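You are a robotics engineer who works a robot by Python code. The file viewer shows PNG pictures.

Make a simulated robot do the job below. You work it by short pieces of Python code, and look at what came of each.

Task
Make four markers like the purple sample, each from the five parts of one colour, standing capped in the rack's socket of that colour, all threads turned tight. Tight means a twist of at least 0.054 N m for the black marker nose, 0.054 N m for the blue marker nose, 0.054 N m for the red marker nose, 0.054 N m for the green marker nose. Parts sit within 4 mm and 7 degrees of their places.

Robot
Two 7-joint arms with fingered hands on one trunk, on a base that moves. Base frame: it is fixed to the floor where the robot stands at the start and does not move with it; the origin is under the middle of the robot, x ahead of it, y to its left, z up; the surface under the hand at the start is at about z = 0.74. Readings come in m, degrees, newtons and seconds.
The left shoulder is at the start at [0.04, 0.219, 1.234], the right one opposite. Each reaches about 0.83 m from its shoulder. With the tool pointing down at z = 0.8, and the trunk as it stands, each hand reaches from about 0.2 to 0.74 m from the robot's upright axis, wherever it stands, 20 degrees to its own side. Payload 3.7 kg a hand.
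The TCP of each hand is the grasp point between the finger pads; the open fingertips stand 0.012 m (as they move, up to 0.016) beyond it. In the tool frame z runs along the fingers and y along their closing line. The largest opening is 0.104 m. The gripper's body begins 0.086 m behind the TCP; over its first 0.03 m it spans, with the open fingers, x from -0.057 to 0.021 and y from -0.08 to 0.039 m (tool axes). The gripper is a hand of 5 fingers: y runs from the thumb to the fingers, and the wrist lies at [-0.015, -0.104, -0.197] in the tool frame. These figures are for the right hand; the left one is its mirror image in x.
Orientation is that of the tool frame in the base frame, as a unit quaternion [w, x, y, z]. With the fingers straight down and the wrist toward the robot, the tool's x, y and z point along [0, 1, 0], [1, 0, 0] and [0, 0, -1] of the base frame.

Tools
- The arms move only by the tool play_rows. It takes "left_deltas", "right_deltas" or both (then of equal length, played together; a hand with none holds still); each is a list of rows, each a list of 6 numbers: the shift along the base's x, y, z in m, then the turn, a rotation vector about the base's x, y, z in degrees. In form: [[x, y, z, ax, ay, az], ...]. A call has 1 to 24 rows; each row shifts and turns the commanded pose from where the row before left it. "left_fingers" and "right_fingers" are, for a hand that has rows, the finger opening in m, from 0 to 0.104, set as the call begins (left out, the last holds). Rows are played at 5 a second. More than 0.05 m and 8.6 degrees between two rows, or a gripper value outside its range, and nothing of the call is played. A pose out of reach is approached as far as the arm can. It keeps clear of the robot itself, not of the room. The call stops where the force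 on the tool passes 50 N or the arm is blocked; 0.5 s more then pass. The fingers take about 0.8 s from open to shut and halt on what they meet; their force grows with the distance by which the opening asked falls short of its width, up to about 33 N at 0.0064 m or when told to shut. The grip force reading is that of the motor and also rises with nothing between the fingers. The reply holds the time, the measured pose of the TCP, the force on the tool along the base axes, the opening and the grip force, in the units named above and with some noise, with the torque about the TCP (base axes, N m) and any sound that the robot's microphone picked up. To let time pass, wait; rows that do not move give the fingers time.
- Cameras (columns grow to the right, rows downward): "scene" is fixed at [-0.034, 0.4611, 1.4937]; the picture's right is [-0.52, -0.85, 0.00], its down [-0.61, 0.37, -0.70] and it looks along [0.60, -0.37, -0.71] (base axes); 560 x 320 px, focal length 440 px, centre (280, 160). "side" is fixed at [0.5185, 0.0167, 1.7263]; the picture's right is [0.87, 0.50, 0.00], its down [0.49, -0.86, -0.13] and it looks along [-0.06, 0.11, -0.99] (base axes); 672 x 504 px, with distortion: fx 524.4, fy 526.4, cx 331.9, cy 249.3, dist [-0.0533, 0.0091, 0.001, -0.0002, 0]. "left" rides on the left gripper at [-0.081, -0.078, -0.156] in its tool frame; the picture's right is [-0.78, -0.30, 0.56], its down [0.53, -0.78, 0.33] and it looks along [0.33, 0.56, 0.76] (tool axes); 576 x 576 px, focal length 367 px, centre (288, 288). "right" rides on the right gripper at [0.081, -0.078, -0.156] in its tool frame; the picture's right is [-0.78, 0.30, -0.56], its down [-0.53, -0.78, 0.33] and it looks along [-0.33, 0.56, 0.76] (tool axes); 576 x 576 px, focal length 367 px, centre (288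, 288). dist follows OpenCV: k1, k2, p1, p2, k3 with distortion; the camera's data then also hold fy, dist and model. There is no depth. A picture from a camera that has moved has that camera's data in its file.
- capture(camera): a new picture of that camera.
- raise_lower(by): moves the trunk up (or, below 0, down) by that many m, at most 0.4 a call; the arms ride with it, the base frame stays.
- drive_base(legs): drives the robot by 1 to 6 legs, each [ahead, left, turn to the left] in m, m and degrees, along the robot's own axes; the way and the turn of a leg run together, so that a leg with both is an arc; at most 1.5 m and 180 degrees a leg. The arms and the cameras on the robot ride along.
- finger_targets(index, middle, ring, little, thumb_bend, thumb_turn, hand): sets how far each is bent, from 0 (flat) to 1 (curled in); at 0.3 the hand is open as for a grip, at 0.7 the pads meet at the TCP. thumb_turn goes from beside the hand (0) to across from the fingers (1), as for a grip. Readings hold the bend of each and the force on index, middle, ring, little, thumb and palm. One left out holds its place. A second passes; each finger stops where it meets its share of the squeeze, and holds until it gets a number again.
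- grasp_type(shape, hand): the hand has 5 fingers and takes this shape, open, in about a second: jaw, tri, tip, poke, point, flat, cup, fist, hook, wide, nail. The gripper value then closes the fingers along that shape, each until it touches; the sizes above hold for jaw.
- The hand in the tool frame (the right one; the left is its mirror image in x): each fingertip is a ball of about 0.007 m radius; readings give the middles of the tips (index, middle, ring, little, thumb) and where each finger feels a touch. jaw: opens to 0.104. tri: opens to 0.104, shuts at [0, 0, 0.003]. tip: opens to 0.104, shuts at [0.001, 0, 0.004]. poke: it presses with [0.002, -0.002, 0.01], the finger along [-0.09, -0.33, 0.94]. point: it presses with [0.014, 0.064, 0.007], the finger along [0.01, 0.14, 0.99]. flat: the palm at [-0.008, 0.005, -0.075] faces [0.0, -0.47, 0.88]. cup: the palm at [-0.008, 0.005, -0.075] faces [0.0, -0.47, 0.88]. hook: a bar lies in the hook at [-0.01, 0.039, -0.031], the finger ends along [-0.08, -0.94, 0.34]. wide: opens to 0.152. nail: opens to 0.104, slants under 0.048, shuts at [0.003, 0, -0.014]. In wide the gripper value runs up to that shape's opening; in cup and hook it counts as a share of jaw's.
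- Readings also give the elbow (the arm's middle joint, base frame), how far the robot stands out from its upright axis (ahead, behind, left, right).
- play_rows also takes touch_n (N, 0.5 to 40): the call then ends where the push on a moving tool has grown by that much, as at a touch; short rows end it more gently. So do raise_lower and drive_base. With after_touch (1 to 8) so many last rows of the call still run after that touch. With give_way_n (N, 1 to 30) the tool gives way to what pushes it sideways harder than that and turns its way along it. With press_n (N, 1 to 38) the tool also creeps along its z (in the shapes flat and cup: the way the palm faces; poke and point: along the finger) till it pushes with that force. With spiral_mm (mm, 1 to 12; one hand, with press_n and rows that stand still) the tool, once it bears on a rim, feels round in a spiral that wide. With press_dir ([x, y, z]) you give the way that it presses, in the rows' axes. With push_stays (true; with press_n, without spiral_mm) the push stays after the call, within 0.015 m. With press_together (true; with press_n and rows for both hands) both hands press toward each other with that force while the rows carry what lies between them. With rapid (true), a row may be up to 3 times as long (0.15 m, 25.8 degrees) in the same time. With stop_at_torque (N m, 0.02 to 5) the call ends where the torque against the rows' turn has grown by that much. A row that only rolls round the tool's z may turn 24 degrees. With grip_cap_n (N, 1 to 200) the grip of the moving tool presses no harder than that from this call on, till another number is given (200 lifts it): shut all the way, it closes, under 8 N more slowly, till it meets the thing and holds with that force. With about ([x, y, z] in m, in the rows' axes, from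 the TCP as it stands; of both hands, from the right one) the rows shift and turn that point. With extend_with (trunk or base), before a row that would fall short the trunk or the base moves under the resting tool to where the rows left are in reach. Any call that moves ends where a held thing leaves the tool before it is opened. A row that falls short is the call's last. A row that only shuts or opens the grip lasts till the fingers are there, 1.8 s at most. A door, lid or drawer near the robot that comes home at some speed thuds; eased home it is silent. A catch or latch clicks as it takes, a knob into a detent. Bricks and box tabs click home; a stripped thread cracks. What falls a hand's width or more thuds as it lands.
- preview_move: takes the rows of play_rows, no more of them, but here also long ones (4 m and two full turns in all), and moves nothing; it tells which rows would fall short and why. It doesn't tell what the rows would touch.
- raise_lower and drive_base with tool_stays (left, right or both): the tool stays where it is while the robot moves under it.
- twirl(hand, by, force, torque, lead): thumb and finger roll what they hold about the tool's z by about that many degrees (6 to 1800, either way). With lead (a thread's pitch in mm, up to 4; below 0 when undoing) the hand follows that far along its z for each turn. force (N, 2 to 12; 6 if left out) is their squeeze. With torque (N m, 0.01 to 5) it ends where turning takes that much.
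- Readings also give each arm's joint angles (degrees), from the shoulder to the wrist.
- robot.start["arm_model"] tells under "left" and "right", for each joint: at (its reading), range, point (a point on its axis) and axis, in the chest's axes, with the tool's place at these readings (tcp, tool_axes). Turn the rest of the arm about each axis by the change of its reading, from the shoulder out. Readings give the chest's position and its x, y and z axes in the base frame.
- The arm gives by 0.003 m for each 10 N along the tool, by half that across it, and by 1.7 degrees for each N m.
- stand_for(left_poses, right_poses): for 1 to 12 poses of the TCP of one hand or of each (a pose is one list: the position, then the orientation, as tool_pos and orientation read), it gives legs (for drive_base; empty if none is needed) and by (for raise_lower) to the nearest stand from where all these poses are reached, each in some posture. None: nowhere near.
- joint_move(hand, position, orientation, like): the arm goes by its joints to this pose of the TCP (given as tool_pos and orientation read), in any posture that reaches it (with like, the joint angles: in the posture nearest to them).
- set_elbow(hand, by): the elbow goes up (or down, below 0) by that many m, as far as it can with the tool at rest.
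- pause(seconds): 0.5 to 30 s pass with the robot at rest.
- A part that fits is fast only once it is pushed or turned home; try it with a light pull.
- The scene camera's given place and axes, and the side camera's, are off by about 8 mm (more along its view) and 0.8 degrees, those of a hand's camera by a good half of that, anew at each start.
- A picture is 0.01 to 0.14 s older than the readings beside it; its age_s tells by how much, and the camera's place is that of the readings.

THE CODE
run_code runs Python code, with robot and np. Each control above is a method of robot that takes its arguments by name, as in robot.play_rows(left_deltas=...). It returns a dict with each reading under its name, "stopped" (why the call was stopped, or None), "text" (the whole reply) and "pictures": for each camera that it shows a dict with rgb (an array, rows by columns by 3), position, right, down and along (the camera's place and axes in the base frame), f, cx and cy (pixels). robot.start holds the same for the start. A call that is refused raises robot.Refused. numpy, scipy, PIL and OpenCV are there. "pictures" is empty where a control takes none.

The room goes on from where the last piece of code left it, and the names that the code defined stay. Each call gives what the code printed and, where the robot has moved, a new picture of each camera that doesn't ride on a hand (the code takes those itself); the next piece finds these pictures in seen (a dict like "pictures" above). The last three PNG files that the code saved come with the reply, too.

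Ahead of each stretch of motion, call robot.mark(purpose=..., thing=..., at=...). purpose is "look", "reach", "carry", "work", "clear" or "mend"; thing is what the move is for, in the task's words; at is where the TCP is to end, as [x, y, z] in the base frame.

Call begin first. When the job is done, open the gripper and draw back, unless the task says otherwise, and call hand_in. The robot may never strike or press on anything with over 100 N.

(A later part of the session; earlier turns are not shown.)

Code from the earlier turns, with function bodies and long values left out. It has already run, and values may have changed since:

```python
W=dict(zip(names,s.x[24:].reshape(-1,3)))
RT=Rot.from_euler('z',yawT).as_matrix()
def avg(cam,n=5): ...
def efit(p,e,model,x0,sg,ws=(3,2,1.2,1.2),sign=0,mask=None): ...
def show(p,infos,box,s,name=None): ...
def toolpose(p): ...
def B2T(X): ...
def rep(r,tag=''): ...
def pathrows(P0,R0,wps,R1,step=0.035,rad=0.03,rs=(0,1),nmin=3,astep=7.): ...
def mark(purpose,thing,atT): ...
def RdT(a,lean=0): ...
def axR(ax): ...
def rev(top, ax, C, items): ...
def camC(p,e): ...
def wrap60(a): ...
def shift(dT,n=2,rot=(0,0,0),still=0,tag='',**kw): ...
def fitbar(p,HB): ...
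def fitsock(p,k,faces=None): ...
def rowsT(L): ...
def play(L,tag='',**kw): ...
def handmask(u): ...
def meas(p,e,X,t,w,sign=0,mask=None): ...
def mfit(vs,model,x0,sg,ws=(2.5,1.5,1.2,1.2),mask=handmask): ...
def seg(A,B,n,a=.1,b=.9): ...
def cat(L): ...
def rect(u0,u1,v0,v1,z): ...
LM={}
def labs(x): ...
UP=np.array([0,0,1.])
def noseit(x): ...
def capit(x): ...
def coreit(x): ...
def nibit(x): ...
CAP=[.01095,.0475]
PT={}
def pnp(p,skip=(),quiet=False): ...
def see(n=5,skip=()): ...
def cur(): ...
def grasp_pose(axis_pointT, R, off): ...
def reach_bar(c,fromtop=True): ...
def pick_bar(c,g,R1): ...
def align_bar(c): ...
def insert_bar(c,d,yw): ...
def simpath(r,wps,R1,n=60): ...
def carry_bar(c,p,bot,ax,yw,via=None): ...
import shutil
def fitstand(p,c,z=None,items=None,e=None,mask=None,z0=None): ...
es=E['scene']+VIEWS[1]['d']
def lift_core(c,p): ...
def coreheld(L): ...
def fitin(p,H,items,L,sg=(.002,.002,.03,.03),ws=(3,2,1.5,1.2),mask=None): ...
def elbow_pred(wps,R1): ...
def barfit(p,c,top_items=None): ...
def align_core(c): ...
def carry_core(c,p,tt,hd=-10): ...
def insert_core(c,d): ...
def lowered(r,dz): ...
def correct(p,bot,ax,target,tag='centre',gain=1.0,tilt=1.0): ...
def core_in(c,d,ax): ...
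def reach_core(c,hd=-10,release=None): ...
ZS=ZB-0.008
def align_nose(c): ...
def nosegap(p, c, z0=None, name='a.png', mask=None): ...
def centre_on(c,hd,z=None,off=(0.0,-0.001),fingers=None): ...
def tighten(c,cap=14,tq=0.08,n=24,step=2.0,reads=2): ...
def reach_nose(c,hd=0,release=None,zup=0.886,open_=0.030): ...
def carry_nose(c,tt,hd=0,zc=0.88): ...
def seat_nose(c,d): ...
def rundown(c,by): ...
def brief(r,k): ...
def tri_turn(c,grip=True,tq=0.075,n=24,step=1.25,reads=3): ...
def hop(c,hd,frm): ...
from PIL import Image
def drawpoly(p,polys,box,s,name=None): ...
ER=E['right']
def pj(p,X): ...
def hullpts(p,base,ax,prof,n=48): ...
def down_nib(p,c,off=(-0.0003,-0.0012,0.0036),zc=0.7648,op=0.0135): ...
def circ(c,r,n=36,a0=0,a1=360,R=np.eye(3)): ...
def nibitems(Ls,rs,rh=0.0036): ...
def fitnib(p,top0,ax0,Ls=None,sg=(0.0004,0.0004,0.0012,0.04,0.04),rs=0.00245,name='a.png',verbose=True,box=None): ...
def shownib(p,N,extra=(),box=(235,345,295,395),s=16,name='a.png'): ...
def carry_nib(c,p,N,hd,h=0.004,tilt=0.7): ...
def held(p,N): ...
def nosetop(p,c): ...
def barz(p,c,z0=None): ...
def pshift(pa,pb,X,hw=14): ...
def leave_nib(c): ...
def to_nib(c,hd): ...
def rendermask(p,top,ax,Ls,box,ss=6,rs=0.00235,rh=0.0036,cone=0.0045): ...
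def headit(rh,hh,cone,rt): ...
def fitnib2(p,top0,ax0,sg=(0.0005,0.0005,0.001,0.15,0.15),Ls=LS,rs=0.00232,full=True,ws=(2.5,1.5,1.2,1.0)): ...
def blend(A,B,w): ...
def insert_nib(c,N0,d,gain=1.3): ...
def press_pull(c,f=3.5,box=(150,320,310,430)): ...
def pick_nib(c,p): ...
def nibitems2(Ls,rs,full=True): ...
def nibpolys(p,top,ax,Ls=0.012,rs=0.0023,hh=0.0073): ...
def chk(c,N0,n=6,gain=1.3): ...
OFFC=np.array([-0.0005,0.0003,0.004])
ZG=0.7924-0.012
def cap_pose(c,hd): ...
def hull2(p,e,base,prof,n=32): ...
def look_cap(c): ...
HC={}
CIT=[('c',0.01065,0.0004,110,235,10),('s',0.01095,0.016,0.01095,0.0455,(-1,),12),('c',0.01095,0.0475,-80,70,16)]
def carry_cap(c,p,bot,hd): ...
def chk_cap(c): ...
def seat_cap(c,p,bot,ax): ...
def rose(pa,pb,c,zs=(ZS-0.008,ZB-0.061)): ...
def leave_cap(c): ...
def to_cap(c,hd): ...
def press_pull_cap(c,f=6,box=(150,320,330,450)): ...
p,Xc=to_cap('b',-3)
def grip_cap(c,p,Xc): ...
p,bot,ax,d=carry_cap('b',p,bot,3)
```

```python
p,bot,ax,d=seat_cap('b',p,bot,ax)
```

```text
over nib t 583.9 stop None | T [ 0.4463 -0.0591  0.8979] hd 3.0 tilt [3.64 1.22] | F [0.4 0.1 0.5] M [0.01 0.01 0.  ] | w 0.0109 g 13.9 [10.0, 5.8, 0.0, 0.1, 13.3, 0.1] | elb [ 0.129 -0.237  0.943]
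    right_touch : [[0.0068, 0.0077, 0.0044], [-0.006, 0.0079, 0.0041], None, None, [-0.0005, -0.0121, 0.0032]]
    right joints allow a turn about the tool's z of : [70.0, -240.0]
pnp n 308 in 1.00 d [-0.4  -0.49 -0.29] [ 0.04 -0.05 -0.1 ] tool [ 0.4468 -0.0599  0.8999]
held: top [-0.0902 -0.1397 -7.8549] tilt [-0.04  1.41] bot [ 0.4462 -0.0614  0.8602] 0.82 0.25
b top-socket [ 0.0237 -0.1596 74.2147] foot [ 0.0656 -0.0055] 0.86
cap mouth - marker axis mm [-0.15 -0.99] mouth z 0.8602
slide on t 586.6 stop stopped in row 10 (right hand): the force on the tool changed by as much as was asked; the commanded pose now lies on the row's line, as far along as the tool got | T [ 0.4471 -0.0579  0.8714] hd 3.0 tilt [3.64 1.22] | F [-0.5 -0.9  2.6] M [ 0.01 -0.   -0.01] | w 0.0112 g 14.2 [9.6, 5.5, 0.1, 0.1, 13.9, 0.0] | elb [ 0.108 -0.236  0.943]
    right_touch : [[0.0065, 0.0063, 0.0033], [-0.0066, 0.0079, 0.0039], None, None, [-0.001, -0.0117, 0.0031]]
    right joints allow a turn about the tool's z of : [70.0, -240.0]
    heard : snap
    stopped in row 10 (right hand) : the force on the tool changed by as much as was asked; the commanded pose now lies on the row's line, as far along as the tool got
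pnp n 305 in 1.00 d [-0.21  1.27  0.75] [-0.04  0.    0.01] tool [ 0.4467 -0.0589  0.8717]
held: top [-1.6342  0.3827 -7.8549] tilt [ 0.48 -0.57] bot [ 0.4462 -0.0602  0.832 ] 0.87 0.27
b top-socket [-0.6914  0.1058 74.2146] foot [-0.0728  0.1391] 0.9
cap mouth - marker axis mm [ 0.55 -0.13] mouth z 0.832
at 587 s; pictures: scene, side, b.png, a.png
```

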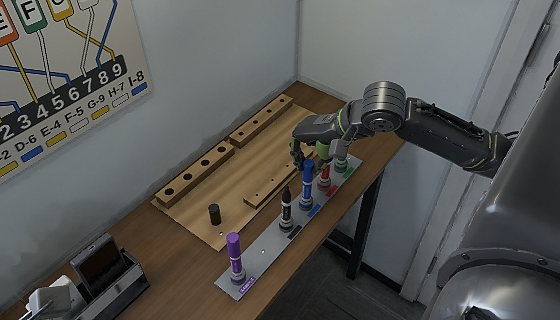

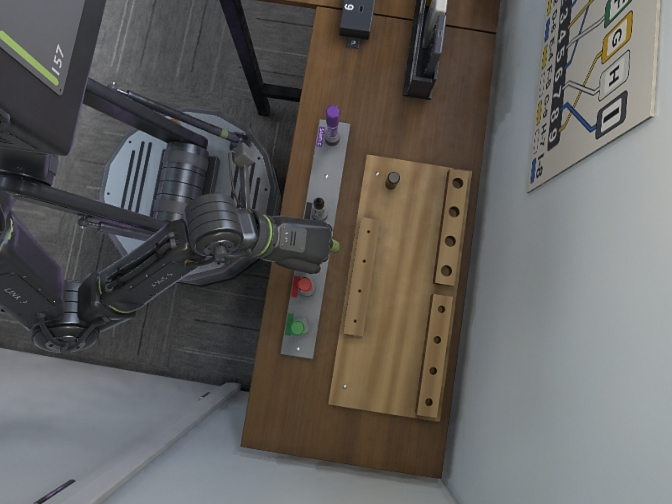

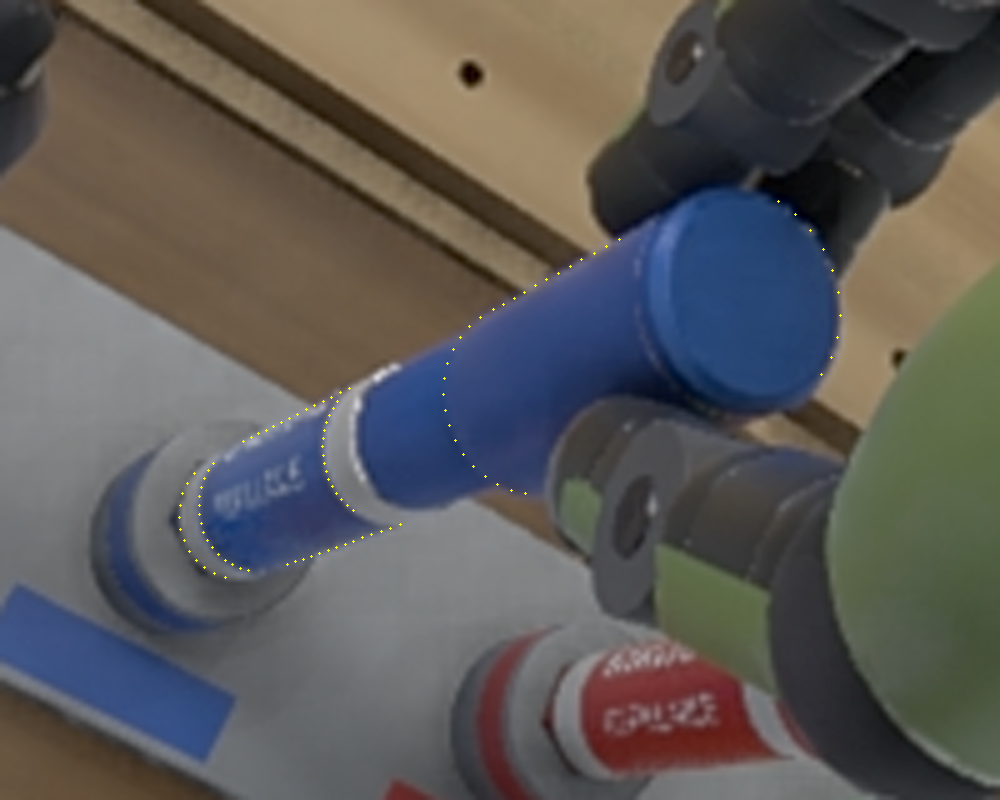

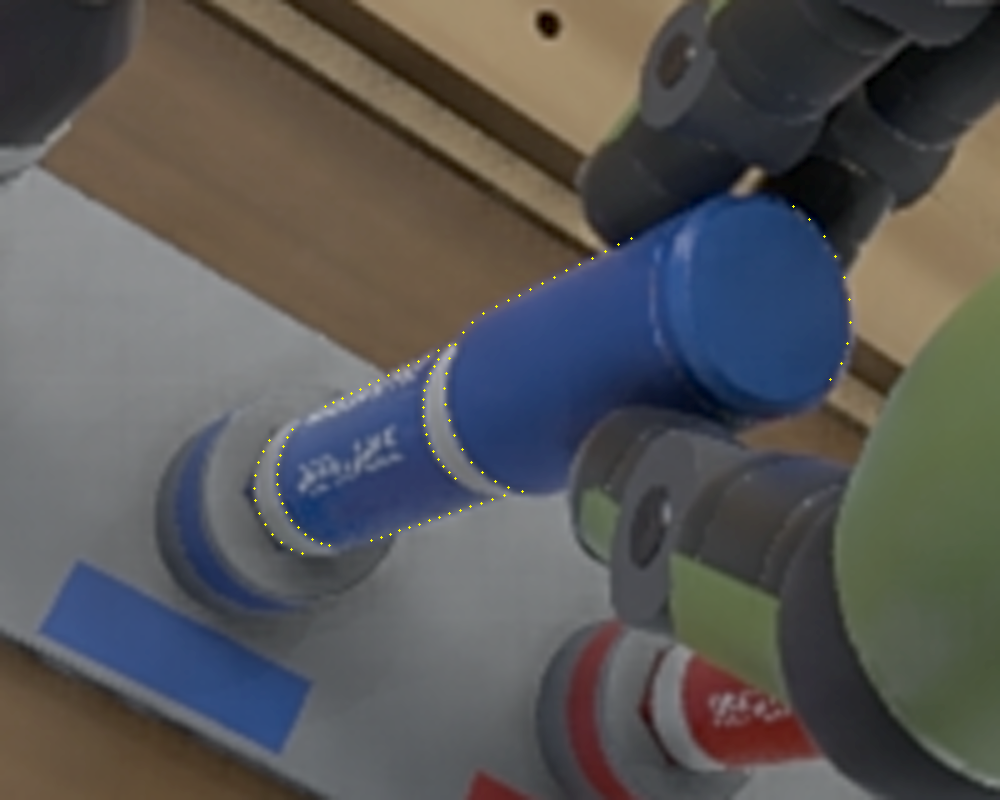

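```python
o=press_pull_cap('b')
```

```text
press t 587.8 stop None | T [ 0.447  -0.0576  0.8698] hd 3.1 tilt [3.73 1.29] | F [ 0.3 -0.1  5. ] M [0.01 0.03 0.03] | w 0.0111 g 14.4 [10.2, 5.5, 0.1, 0.1, 14.6, 0.0] | elb [ 0.106 -0.236  0.94 ]
    left_mean force : [-0.17, 0.04, 0.22]
    right_mean force : [0.3, -0.08, 4.46]
    right_touch : [[0.0072, 0.0077, 0.004], [-0.0074, 0.0077, 0.0041], None, None, [-0.0011, -0.0118, 0.0027]]
    right joints allow a turn about the tool's z of : [70.0, -240.0]
pnp n 304 in 1.00 d [ 0.42 -0.41 -0.  ] [-0.01 -0.06  0.06] tool [ 0.4462 -0.0581  0.8709]
pull t 588.6 stop None | T [ 0.4474 -0.0574  0.8738] hd 3.1 tilt [3.57 1.32] | F [-0.3 -1.  -0.3] M [ 0.04 -0.05  0.02] | w 0.0111 g 14.4 [10.2, 5.0, 0.1, 0.0, 13.9, 0.0] | elb [ 0.113 -0.233  0.942]
    right_touch : [[0.0069, 0.0073, 0.0043], [-0.0069, 0.0069, 0.0032], None, None, [-0.0001, -0.0119, 0.0026]]
    right joints allow a turn about the tool's z of : [70.0, -240.0]
pnp n 303 in 1.00 d [0.42 0.42 0.98] [-0.08  0.01 -0.02] tool [ 0.4467 -0.0587  0.8737]
marker rose mm [2.01 2.51] hand rose mm 2.82 hand side [ 0.52 -0.53]
at 589 s; pictures: scene, side, a.png
```

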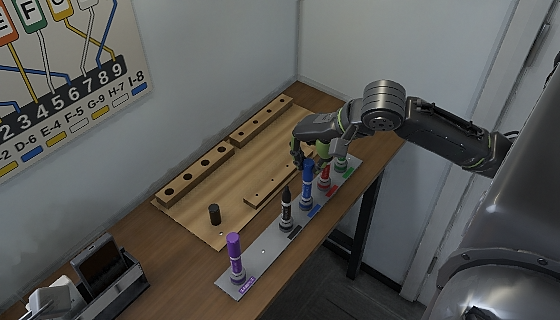

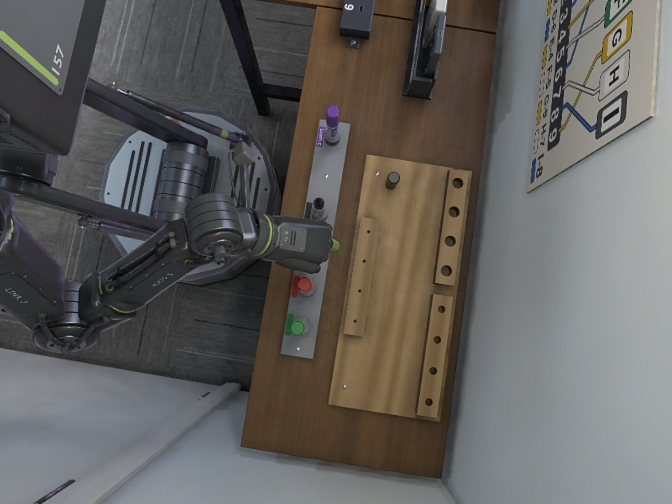

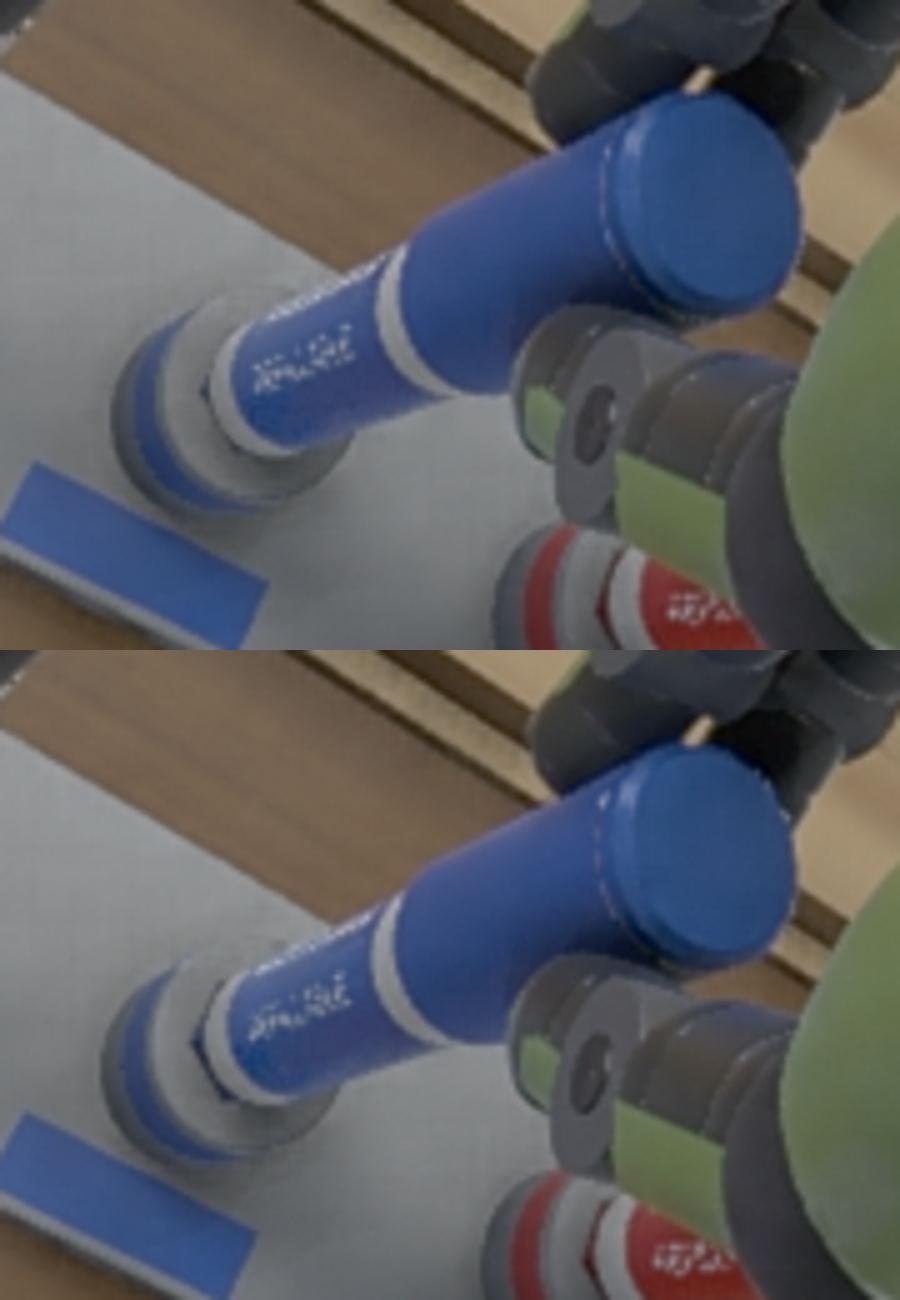

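```python
leave_cap('b')
p,Xc=to_cap('k',13)
```

```text
set down t 589.9 stop stopped in row 4 (right hand): the force on the tool changed by as much as was asked; the commanded pose now lies on the row's line, as far along as the tool got | T [ 0.447  -0.0585  0.8716] hd 3.0 tilt [3.57 1.32] | F [-0.7  0.3  0.8] M [ 0.03 -0.   -0.02] | w 0.0111 g 13.7 [9.9, 4.3, 0.1, 0.0, 13.5, 0.1] | elb [ 0.11  -0.237  0.939]
    right_touch : [[0.0072, 0.0068, 0.0038], [-0.0067, 0.0063, 0.0038], None, None, [-0.0003, -0.0117, 0.0028]]
    right joints allow a turn about the tool's z of : [70.0, -240.0]
    stopped in row 4 (right hand) : the force on the tool changed by as much as was asked; the commanded pose now lies on the row's line, as far along as the tool got
open t 591.4 stop None | T [ 0.4466 -0.0584  0.8708] hd 3.0 tilt [3.57 1.32] | F [-0.4  0.7  0.5] M [-0.01  0.03  0.03] | w 0.0367 g 0.0 [0.0, 0.0, 0.0, 0.0, 0.0, 0.1] | elb [ 0.109 -0.238  0.942]
    left_mean force : [0.12, -0.01, 0.14]
    right_mean force : [-0.04, -0.2, 0.48]
    right joints allow a turn about the tool's z of : [70.0, -240.0]
pnp n 308 in 0.99 d [ 0.52  0.63 -0.96] [-0.13  0.01  0.05] tool [ 0.446  -0.0589  0.8721]
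elbow will be [ 0.233 -0.085  0.955] min v -0.235 q [ 27.  -2. -37.  81. -12. -78.  45.]
to cap t 594.3 stop None | T [0.5706 0.0927 0.8071] hd 12.9 tilt [1.65 0.37] | F [-0.2  0.4  0.1] M [ 0.01  0.03 -0.02] | w 0.0367 g 0.1 [0.1, 0.0, 0.0, 0.0, 0.1, 0.0] | elb [ 0.253 -0.149  0.966]
    right joints allow a turn about the tool's z of : [60.0, -110.0]
pnp n 27 in 1.00 d [-2.29  0.1  -0.04] [-0.01  0.01  0.12] tool [0.5692 0.0919 0.8071]
cap - expected mm [-0.3727  0.3046] 0.86
cap in tool [-1.75 -0.82 26.71] [[0.0091, 0.025, 0.0036], [-0.008, 0.0244, 0.0037], [0.0005, -0.0263, 0.003]]
at 594 s; pictures: scene, side, a.png
```

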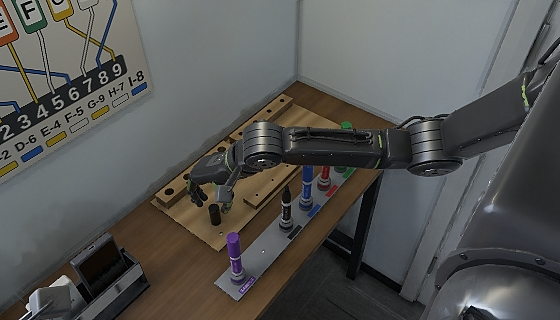

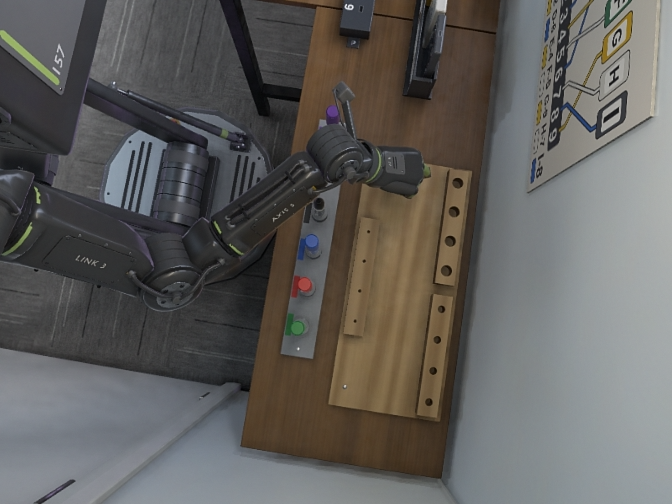

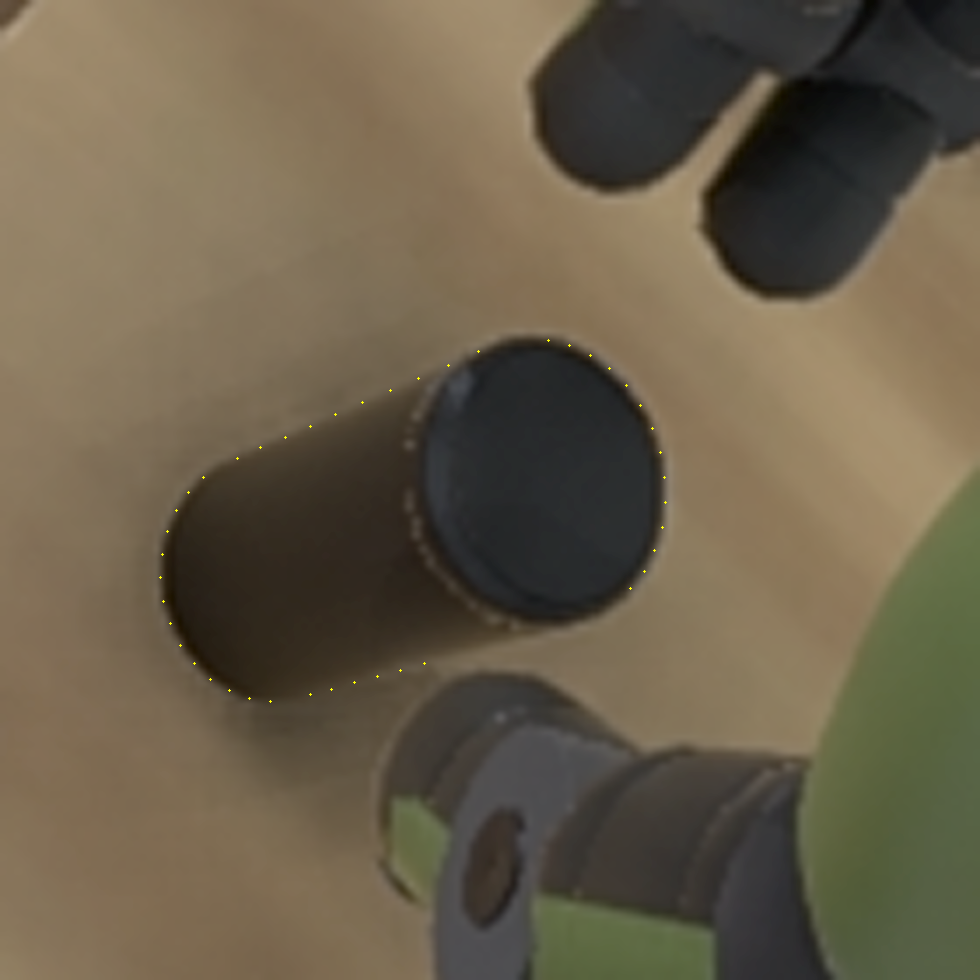

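```python
p,bot,ax=grip_cap('k',p,Xc); shutil.copy('a.png','b.png')
assert np.hypot(*ax[:2])<0.08
p,bot,ax,d=carry_cap('k',p,bot,12)
```

```text
shift [ -0.08  -1.32 -22.74]
down t 595.5 stop None | T [0.5709 0.0902 0.7845] hd 12.9 tilt [1.65 0.37] | F [-0.5  0.2 -0.1] M [-0.01 -0.02 -0.01] | w 0.0298 g 0.1 [0.0, 0.0, 0.0, 0.0, 0.0, 0.0] | elb [ 0.244 -0.148  0.966]
    right joints allow a turn about the tool's z of : [60.0, -100.0]
pnp n 46 in 1.00 d [ 0.19 -0.28  0.36] [ 0.02 -0.01 -0.06] tool [0.5692 0.0897 0.7846]
cap in tool [0.07 0.44 4.17] 0.7894736842105263
grip t 596.8 stop None | T [0.5709 0.09   0.7844] hd 12.9 tilt [1.65 0.37] | F [ 0.6  0.4 -0.2] M [-0.02 -0.02  0.  ] | w 0.0132 g 9.3 [5.6, 3.4, 0.1, 0.0, 9.8, 0.0] | elb [ 0.244 -0.148  0.966]
    left_mean force : [0.05, -0.02, 0.15]
    right_mean force : [-0.14, -0.06, 0.53]
    right_touch : [[0.0068, 0.0081, 0.0038], [-0.007, 0.0078, 0.0037], None, None, [0.0001, -0.0109, 0.0034]]
    right joints allow a turn about the tool's z of : [60.0, -100.0]
[[0.0092, 0.0123, 0.0038], [-0.0091, 0.0137, 0.0039], [0.0003, -0.015, 0.0036]]
pnp n 30 in 1.00 d [-0.03 -0.25  0.48] [ 0.06 -0.01 -0.04] tool [0.5693 0.0896 0.7843]
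held: top [ 0.179   0.3287 -8.0837] tilt [0.18 2.31] bot [0.5692 0.0879 0.7449] 0.71 0.16
elbow will be [ 0.203 -0.189  0.951] min v -0.189 q [  21.   17.  -40.  127.   -2. -108.   50.]
carry t 599.4 stop None | T [0.4465 0.0123 0.9179] hd 12.2 tilt [1.43 0.62] | F [ 0.1 -0.   0.3] M [-0.04  0.01  0.01] | w 0.0125 g 13.9 [7.8, 5.9, 0.0, 0.0, 13.1, 0.0] | elb [ 0.197 -0.24   0.968]
    right_touch : [[0.0074, 0.0072, 0.0037], [-0.0066, 0.0075, 0.0041], None, None, [-0.0007, -0.0108, 0.0031]]
    right joints allow a turn about the tool's z of : [50.0, -240.0]
aim [0.4462 0.0116 0.9185] [20.9, 26.7, -38.2, 129.2, 14.2, -93.6, 37.9] [[0.0101, 0.0125, 0.0041], [-0.0088, 0.0121, 0.0039], [0.0003, -0.015, 0.0036]]
pnp n 208 in 0.99 d [-0.46 -0.43 -0.45] [ 0.04 -0.06  0.  ] tool [0.4453 0.0113 0.9191]
held: top [ 0.0516 -0.1705 -8.0837] tilt [0.14 2.24] bot [0.4448 0.0094 0.8797] 0.79 0.16
k top-socket [ 0.1011  0.037  74.2144] foot [ 0.3269 -0.0153] 0.85
cap mouth - marker axis mm [-1.46 -0.54] mouth z 0.8797
at 599 s; pictures: scene, side, b.png, a.png
```

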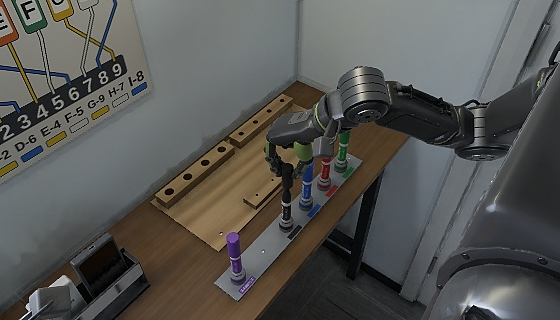

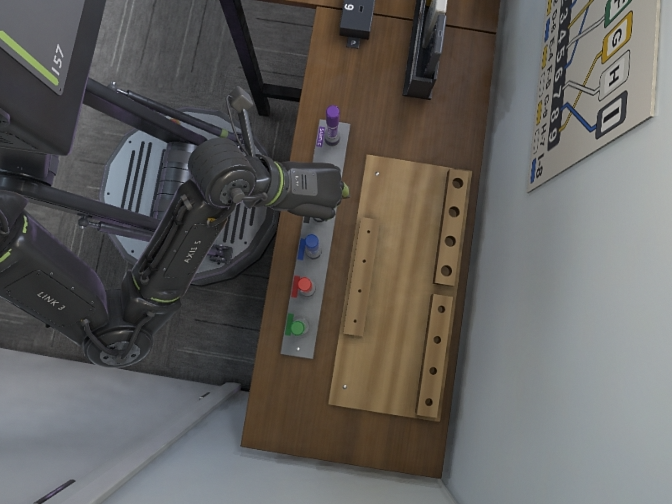

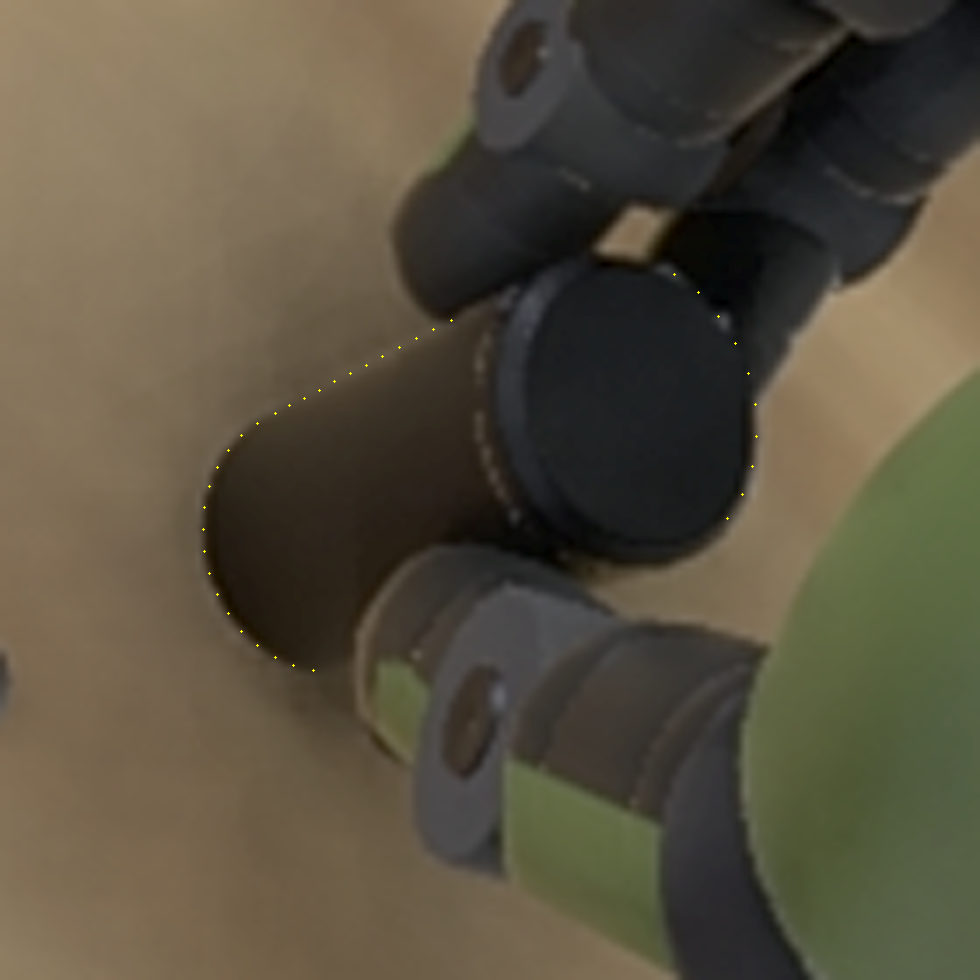

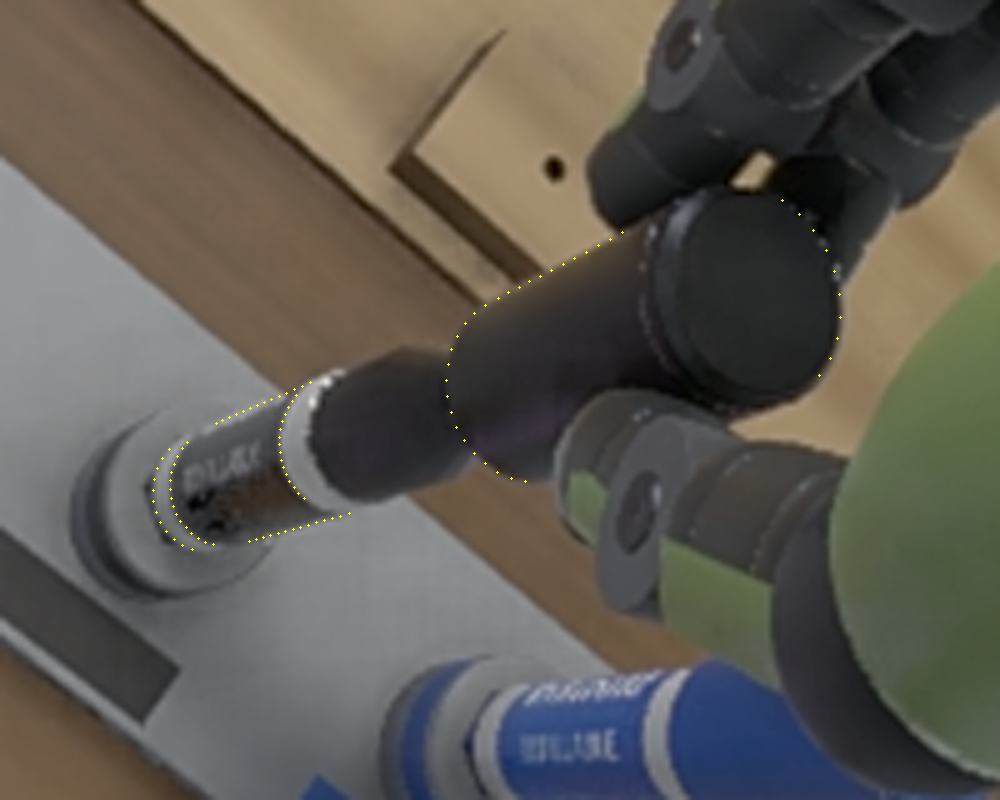

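```python
p,bot,ax,d=seat_cap('k',p,bot,ax)
```

```text
over nib t 600.6 stop None | T [0.4482 0.0097 0.8993] hd 12.2 tilt [1.79 2.14] | F [-0.8 -0.2  0.5] M [-0.   -0.01  0.01] | w 0.0125 g 14.0 [7.7, 6.0, 0.0, 0.0, 13.2, 0.0] | elb [ 0.183 -0.246  0.965]
    right_touch : [[0.0076, 0.0076, 0.0044], [-0.0072, 0.0076, 0.0036], None, None, [-0.0002, -0.0109, 0.0035]]
    right joints allow a turn about the tool's z of : [60.0, -240.0]
pnp n 194 in 0.98 d [-0.29  0.75  0.25] [-0.07 -0.04  0.03] tool [0.4475 0.0102 0.8997]
held: top [ 0.0197  0.2711 -8.0837] tilt [0.43 0.75] bot [0.4471 0.0093 0.8603] 0.84 0.26
k top-socket [ 0.1684  0.0262 74.2144] foot [0.2578 0.0444] 0.82
cap mouth - marker axis mm [ 0.84 -0.63] mouth z 0.8603
slide on t 603.1 stop stopped in row 10 (right hand): the force on the tool changed by as much as was asked; the commanded pose now lies on the row's line, as far along as the tool got | T [0.4477 0.0128 0.872 ] hd 12.2 tilt [1.79 2.14] | F [-0.2  0.2  0.8] M [-0.02  0.01  0.01] | w 0.0114 g 14.0 [7.9, 5.8, 0.0, 0.0, 13.7, 0.1] | elb [ 0.169 -0.247  0.959]
    right_touch : [[0.0069, 0.0074, 0.0054], [-0.0072, 0.0074, 0.0043], None, None, [-0.0009, -0.0112, 0.0035]]
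    right joints allow a turn about the tool's z of : [70.0, -230.0]
    heard : snap
    stopped in row 10 (right hand) : the force on the tool changed by as much as was asked; the commanded pose now lies on the row's line, as far along as the tool got
pnp n 188 in 0.99 d [-0.68  0.68 -0.38] [-0.07 -0.03  0.1 ] tool [0.4478 0.0114 0.8723]
held: top [-0.1842  0.5275 -8.0837] tilt [1.27 0.91] bot [0.447  0.0102 0.8329] 0.87 0.24
k top-socket [ 0.8766  0.6903 74.2143] foot [ 0.1549 -0.0268] 0.78
cap mouth - marker axis mm [ 0.14 -0.3 ] mouth z 0.8329
at 603 s; pictures: scene, side, b.png, a.png
```

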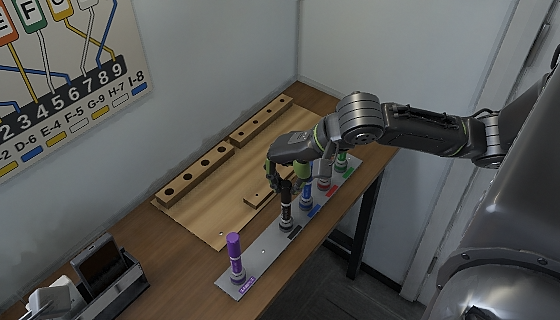

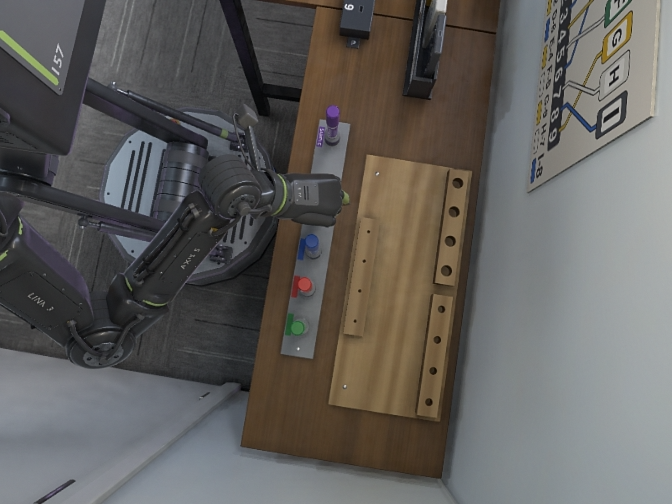

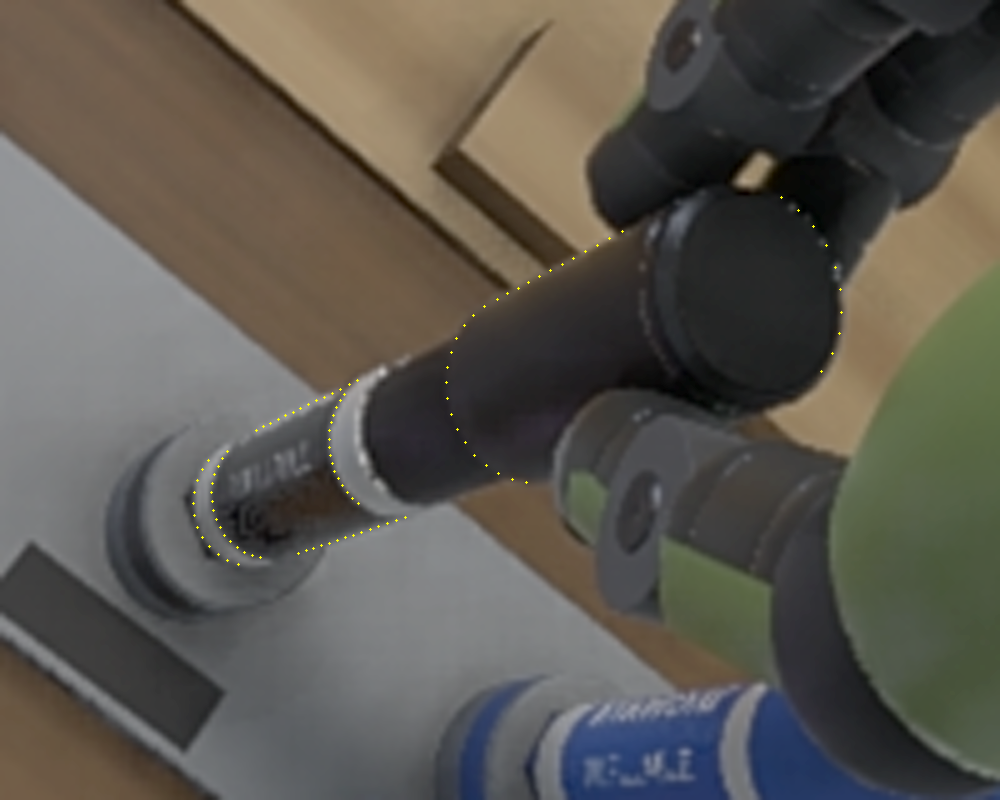

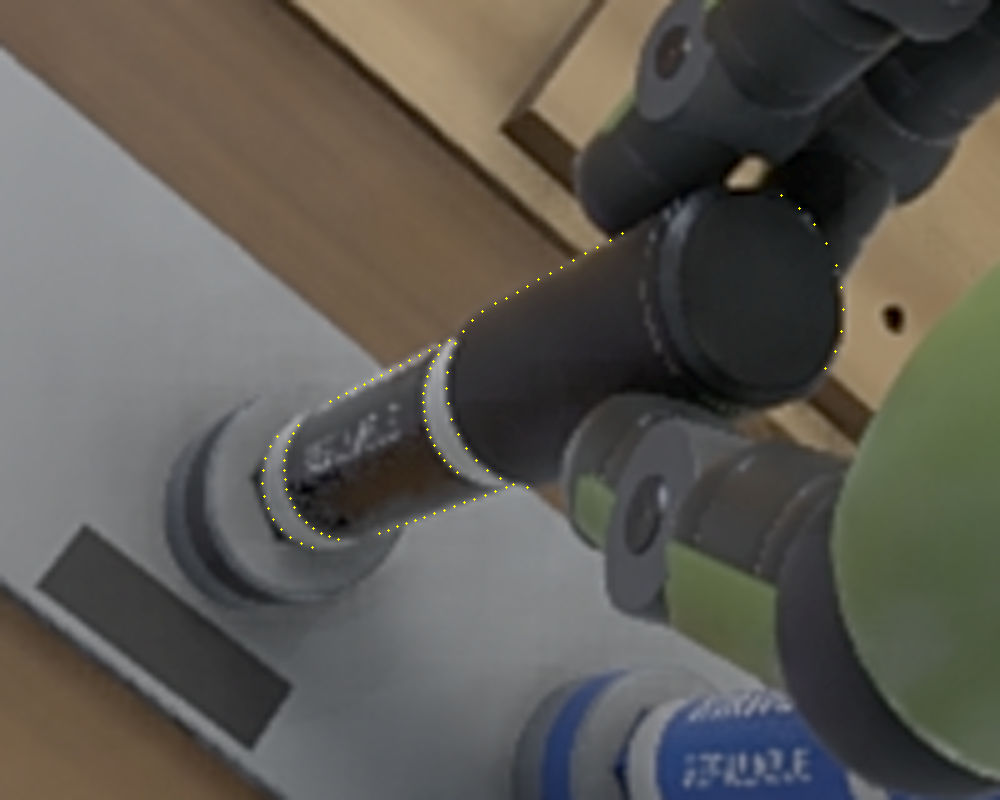

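```python
o=press_pull_cap('k')
tT=B2T(cur()[0])
for tgt,hd,ln in (([0.39,0.01,0.945],12,12),([0.38,0.02,0.95],12,20),([0.40,0.0,0.96],12,15)):
    print(tgt,hd,ln); elbow_pred([[tT[0],tT[1],0.915],tgt],RdT(hd,ln))
```

```text
press t 604.2 stop None | T [0.4496 0.0114 0.8715] hd 12.3 tilt [1.95 2.12] | F [-0.3  0.2  4.2] M [0.01 0.02 0.  ] | w 0.0111 g 14.4 [9.5, 5.8, 0.1, 0.0, 15.0, 0.1] | elb [ 0.167 -0.245  0.959]
    left_mean force : [0.25, 0.15, 0.31]
    right_mean force : [-0.42, -0.51, 4.43]
    right_touch : [[0.0067, 0.008, 0.0039], [-0.0058, 0.0081, 0.0043], None, None, [0.0001, -0.0111, 0.003]]
    right joints allow a turn about the tool's z of : [70.0, -230.0]
pnp n 185 in 0.99 d [ 0.04  0.69 -0.28] [ 0.03 -0.    0.03] tool [0.4478 0.0119 0.8716]
pull t 605.1 stop None | T [0.4478 0.0102 0.8741] hd 12.3 tilt [1.95 2.12] | F [-0.4 -0.  -0.5] M [ 0.03 -0.01  0.  ] | w 0.011 g 14.0 [9.3, 5.3, 0.0, 0.0, 13.9, 0.0] | elb [ 0.166 -0.244  0.958]
    right_touch : [[0.0089, 0.0074, 0.004], [-0.0065, 0.0081, 0.0035], None, None, [0.0009, -0.0105, 0.0028]]
    right joints allow a turn about the tool's z of : [70.0, -240.0]
pnp n 191 in 0.97 d [-0.53  0.72  0.57] [ 0.01 -0.08 -0.  ] tool [0.4472 0.0109 0.875 ]
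marker rose mm [1.93 2.35] hand rose mm 3.4 hand side [-0.59 -0.91]
[0.39, 0.01, 0.945] 12 12
elbow will be [ 0.154 -0.205  0.938] min v -0.240 q [  11.   20.  -45.  143.  -16. -107.   53.]
[0.38, 0.02, 0.95] 12 20
elbow will be [ 0.119 -0.206  0.931] min v -0.242 q [  5.  21. -50. 145. -28. -99.  55.]
[0.4, 0.0, 0.96] 12 15
elbow will be [ 0.155 -0.213  0.941] min v -0.241 q [  12.   22.  -43.  144.  -15. -105.   52.]
at 605 s; pictures: scene, side, a.png
```

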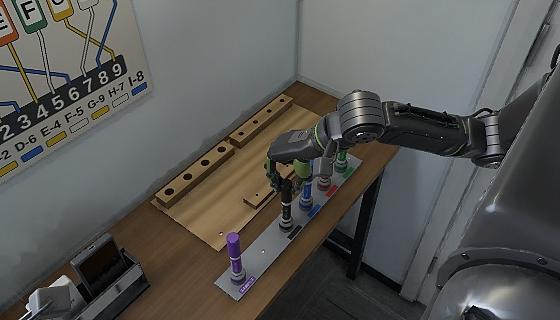

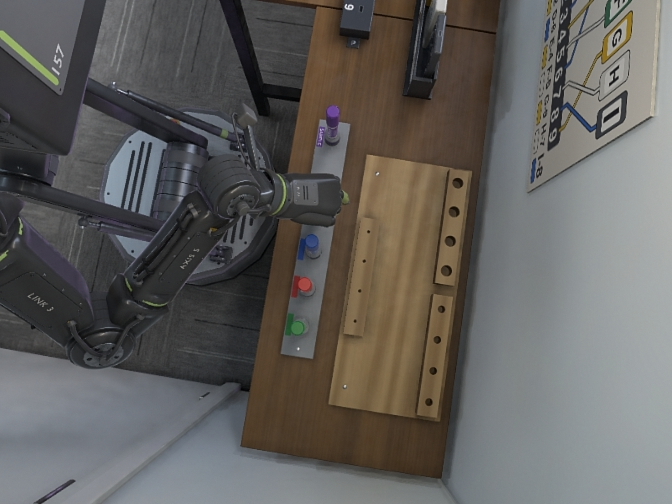

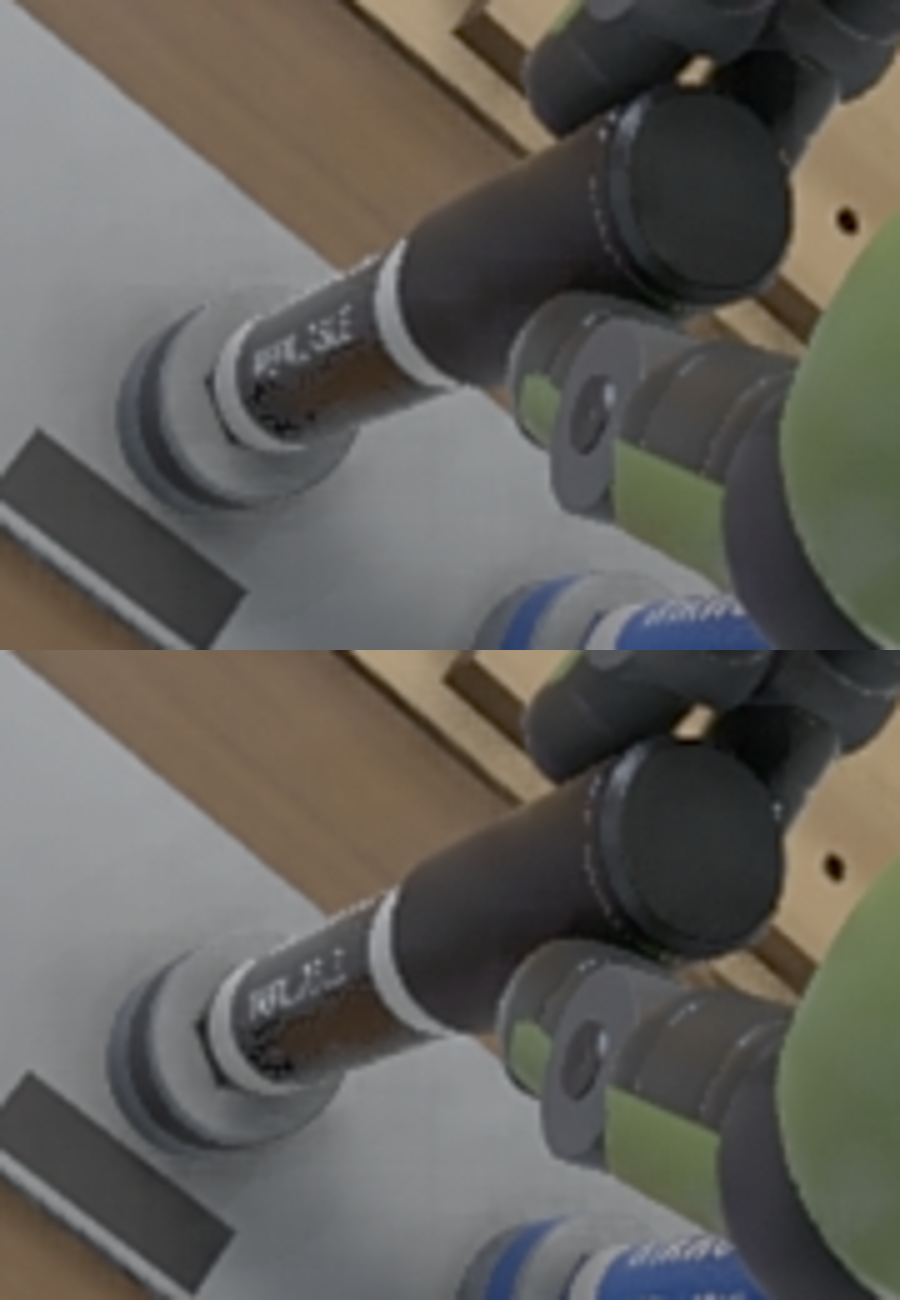

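```python
t,R=cur(); tT=B2T(t)
for tgt,hd,ln in (([0.44,-0.09,0.99],0,20),([0.43,-0.12,0.98],-5,15),([0.46,-0.10,1.0],0,22),([0.42,-0.14,0.975],-8,12)):
    print(tgt,hd,ln); wp=[[tT[0],tT[1],0.93],tgt]; elbow_pred(wp,RdT(hd,ln))
    rows=pathrows(t,R,[RT@np.array(w) for w in wp],RdT(hd,ln),0.03,0.03,(0.25,1))
    print(robot.preview_move(right_deltas=rows)['text'][:400])
```

```text
[0.44, -0.09, 0.99] 0 20
elbow will be [ 0.153 -0.257  0.96 ] min v -0.257 q [  11.   30.  -28.  145.   -9. -103.   56.]
right hand would fall short: row 7, 8 (row 7: joint 4 at its end (1 is at the shoulder); short by 0.008 m and 1.0 degrees; the last pose is in reach with the trunk moved by -0.25 m; with extend_with the robot looks for a place from which the rows are in reach)
right fingertips at the last pose, as now bent (base frame): [[0.451, 0.089, 0.989], [0.458, 0.072, 0.99], [0.428, 0.042, 1.049], [0.43, 0.
[0.43, -0.12, 0.98] -5 15
elbow will be [ 0.149 -0.268  0.965] min v -0.268 q [  10.   32.  -23.  145.   -5. -108.   57.]
right hand would fall short: row 8, 9 (row 8: joint 4 at its end (1 is at the shoulder); short by 0.01 m and 2.0 degrees; the last pose is in reach with the trunk moved by -0.2 m; with extend_with the robot looks for a place from which the rows are in reach)
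right fingertips at the last pose, as now bent (base frame): [[0.453, 0.057, 0.978], [0.459, 0.04, 0.979], [0.432, 0.014, 1.041], [0.433, 0.0
[0.46, -0.1, 1.0] 0 22
elbow will be [ 0.16  -0.263  0.965] min v -0.263 q [  13.   31.  -25.  143.   -7. -101.   55.]
every row is in reach
right fingertips at the last pose, as now bent (base frame): [[0.473, 0.087, 0.999], [0.48, 0.07, 1.0], [0.449, 0.039, 1.058], [0.45, 0.027, 1.063], [0.453, 0.068, 0.991]]
[0.42, -0.14, 0.975] -8 12
elbow will be [ 0.142 -0.277  0.969] min v -0.277 q [   9.   33.  -20.  145.   -1. -111.   57.]
right hand would fall short: row 8, 9 (row 8: joint 4 at its end (1 is at the shoulder); short by 0.016 m and 2.0 degrees; the last pose is in reach with the trunk moved by -0.2 m; with extend_with the robot looks for a place from which the rows are in reach)
right fingertips at the last pose, as now bent (base frame): [[0.452, 0.034, 0.972], [0.457, 0.016, 0.973], [0.432, -0.007, 1.037], [0.432,
at 605 s; pictures: scene, side
```

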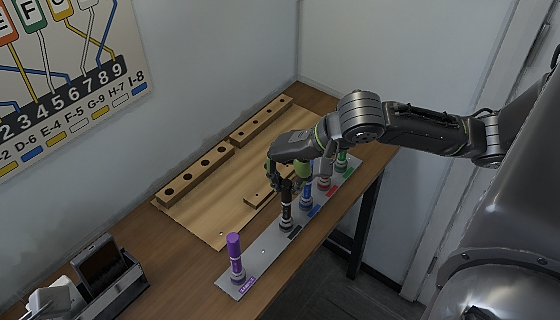

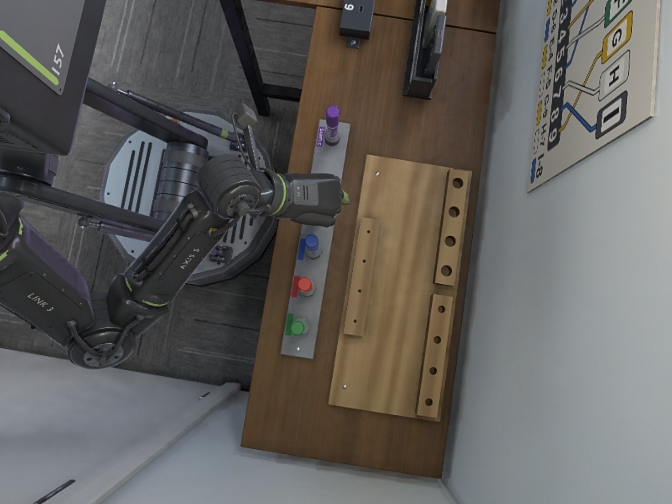

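```python
r=play([[0,0,-0.0015,0,0,0]]*4,'set down',touch_n=2.0)
mark('clear','black marker cap',[0.472,-0.08,1.0])
r=play([[0]*6],'open',right_fingers=0.04)
t,R=cur(); tT=B2T(t); wp=[[tT[0],tT[1],0.93],[0.472,-0.08,1.0]]; R1=RdT(2,20)
rows=pathrows(t,R,[RT@np.array(w) for w in wp],R1,0.03,0.03,(0.25,1))
pv=robot.preview_move(right_deltas=rows)['text']; print(pv[:200]); assert 'every row is in reach' in pv
r=rep(robot.play_rows(right_deltas=rows,right_fingers=0.09),'draw back')
p=see(8); s=avg('scene',12)
Image.fromarray(np.clip(p['rgb'],0,255).astype(np.uint8)).resize((1152,1152),Image.LANCZOS).save('a.png')
polys=[]
for c in 'kbrg':
    b=W['sock_'+c].copy(); b[2]=ZS; polys.append(hull2(s,es,b,[(0.011,0),(0.011,0.0475)]))
b=RT@np.array([0.446,0.160,ZS]); polys.append(hull2(s,es,b,[(0.011,0),(0.011,0.0475)]))
drawpoly(s,polys,(205,110,375,300),6,'b.png');
```

```text
set down t 606.4 stop stopped in row 4 (right hand): the force on the tool changed by as much as was asked; the commanded pose now lies on the row's line, as far along as the tool got | T [0.4466 0.0111 0.8735] hd 12.3 tilt [1.95 2.12] | F [ 0.  -0.5  0.5] M [-0.02  0.02  0.01] | w 0.011 g 14.0 [9.7, 6.0, 0.0, 0.0, 13.9, 0.1] | elb [ 0.169 -0.247  0.958]
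    right_touch : [[0.0076, 0.0076, 0.0049], [-0.0052, 0.008, 0.0035], None, None, [0.0011, -0.0114, 0.0033]]
    right joints allow a turn about the tool's z of : [70.0, -230.0]
    stopped in row 4 (right hand) : the force on the tool changed by as much as was asked; the commanded pose now lies on the row's line, as far along as the tool got
open t 608.0 stop None | T [0.4479 0.0102 0.872 ] hd 12.3 tilt [1.95 2.12] | F [-0.9  0.1  0.7] M [ 0.03 -0.01  0.  ] | w 0.0405 g 0.0 [0.0, 0.0, 0.0, 0.0, 0.0, 0.1] | elb [ 0.171 -0.246  0.96 ]
    left_mean force : [0.04, -0.02, -0.14]
    right_mean force : [0.07, -0.19, -0.09]
    right joints allow a turn about the tool's z of : [70.0, -230.0]
pnp n 190 in 0.99 d [ 0.09 -0.57 -0.15] [0.04 0.03 0.03] tool [0.4472 0.0108 0.8726]
every row is in reach
right fingertips at the last pose, as now bent (base frame): [[0.49, 0.115, 1.005], [0.497, 0.099, 1.005], [0.457, 0.063, 1.05], [0.457, 0.052, 1.055], [0.445, 0.086, 0.987]]
draw back t 610.1 stop None | T [ 0.4727 -0.0787  0.9993] hd 2.3 tilt [19.24  0.86] | F [ 0.8 -0.1 -0.4] M [-0.02 -0.    0.03] | w 0.0899 g 0.0 [0.1, 0.1, 0.0, 0.1, 0.0, 0.1] | elb [ 0.161 -0.299  0.99 ]
    right joints allow a turn about the tool's z of : [70.0, -260.0]
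pnp n 194 in 0.99 d [-0.12 -0.16 -0.33] [ 0.14 -0.02  0.03] tool [ 0.4719 -0.0801  0.9984]
at 610 s; pictures: scene, side, a.png, b.png
```

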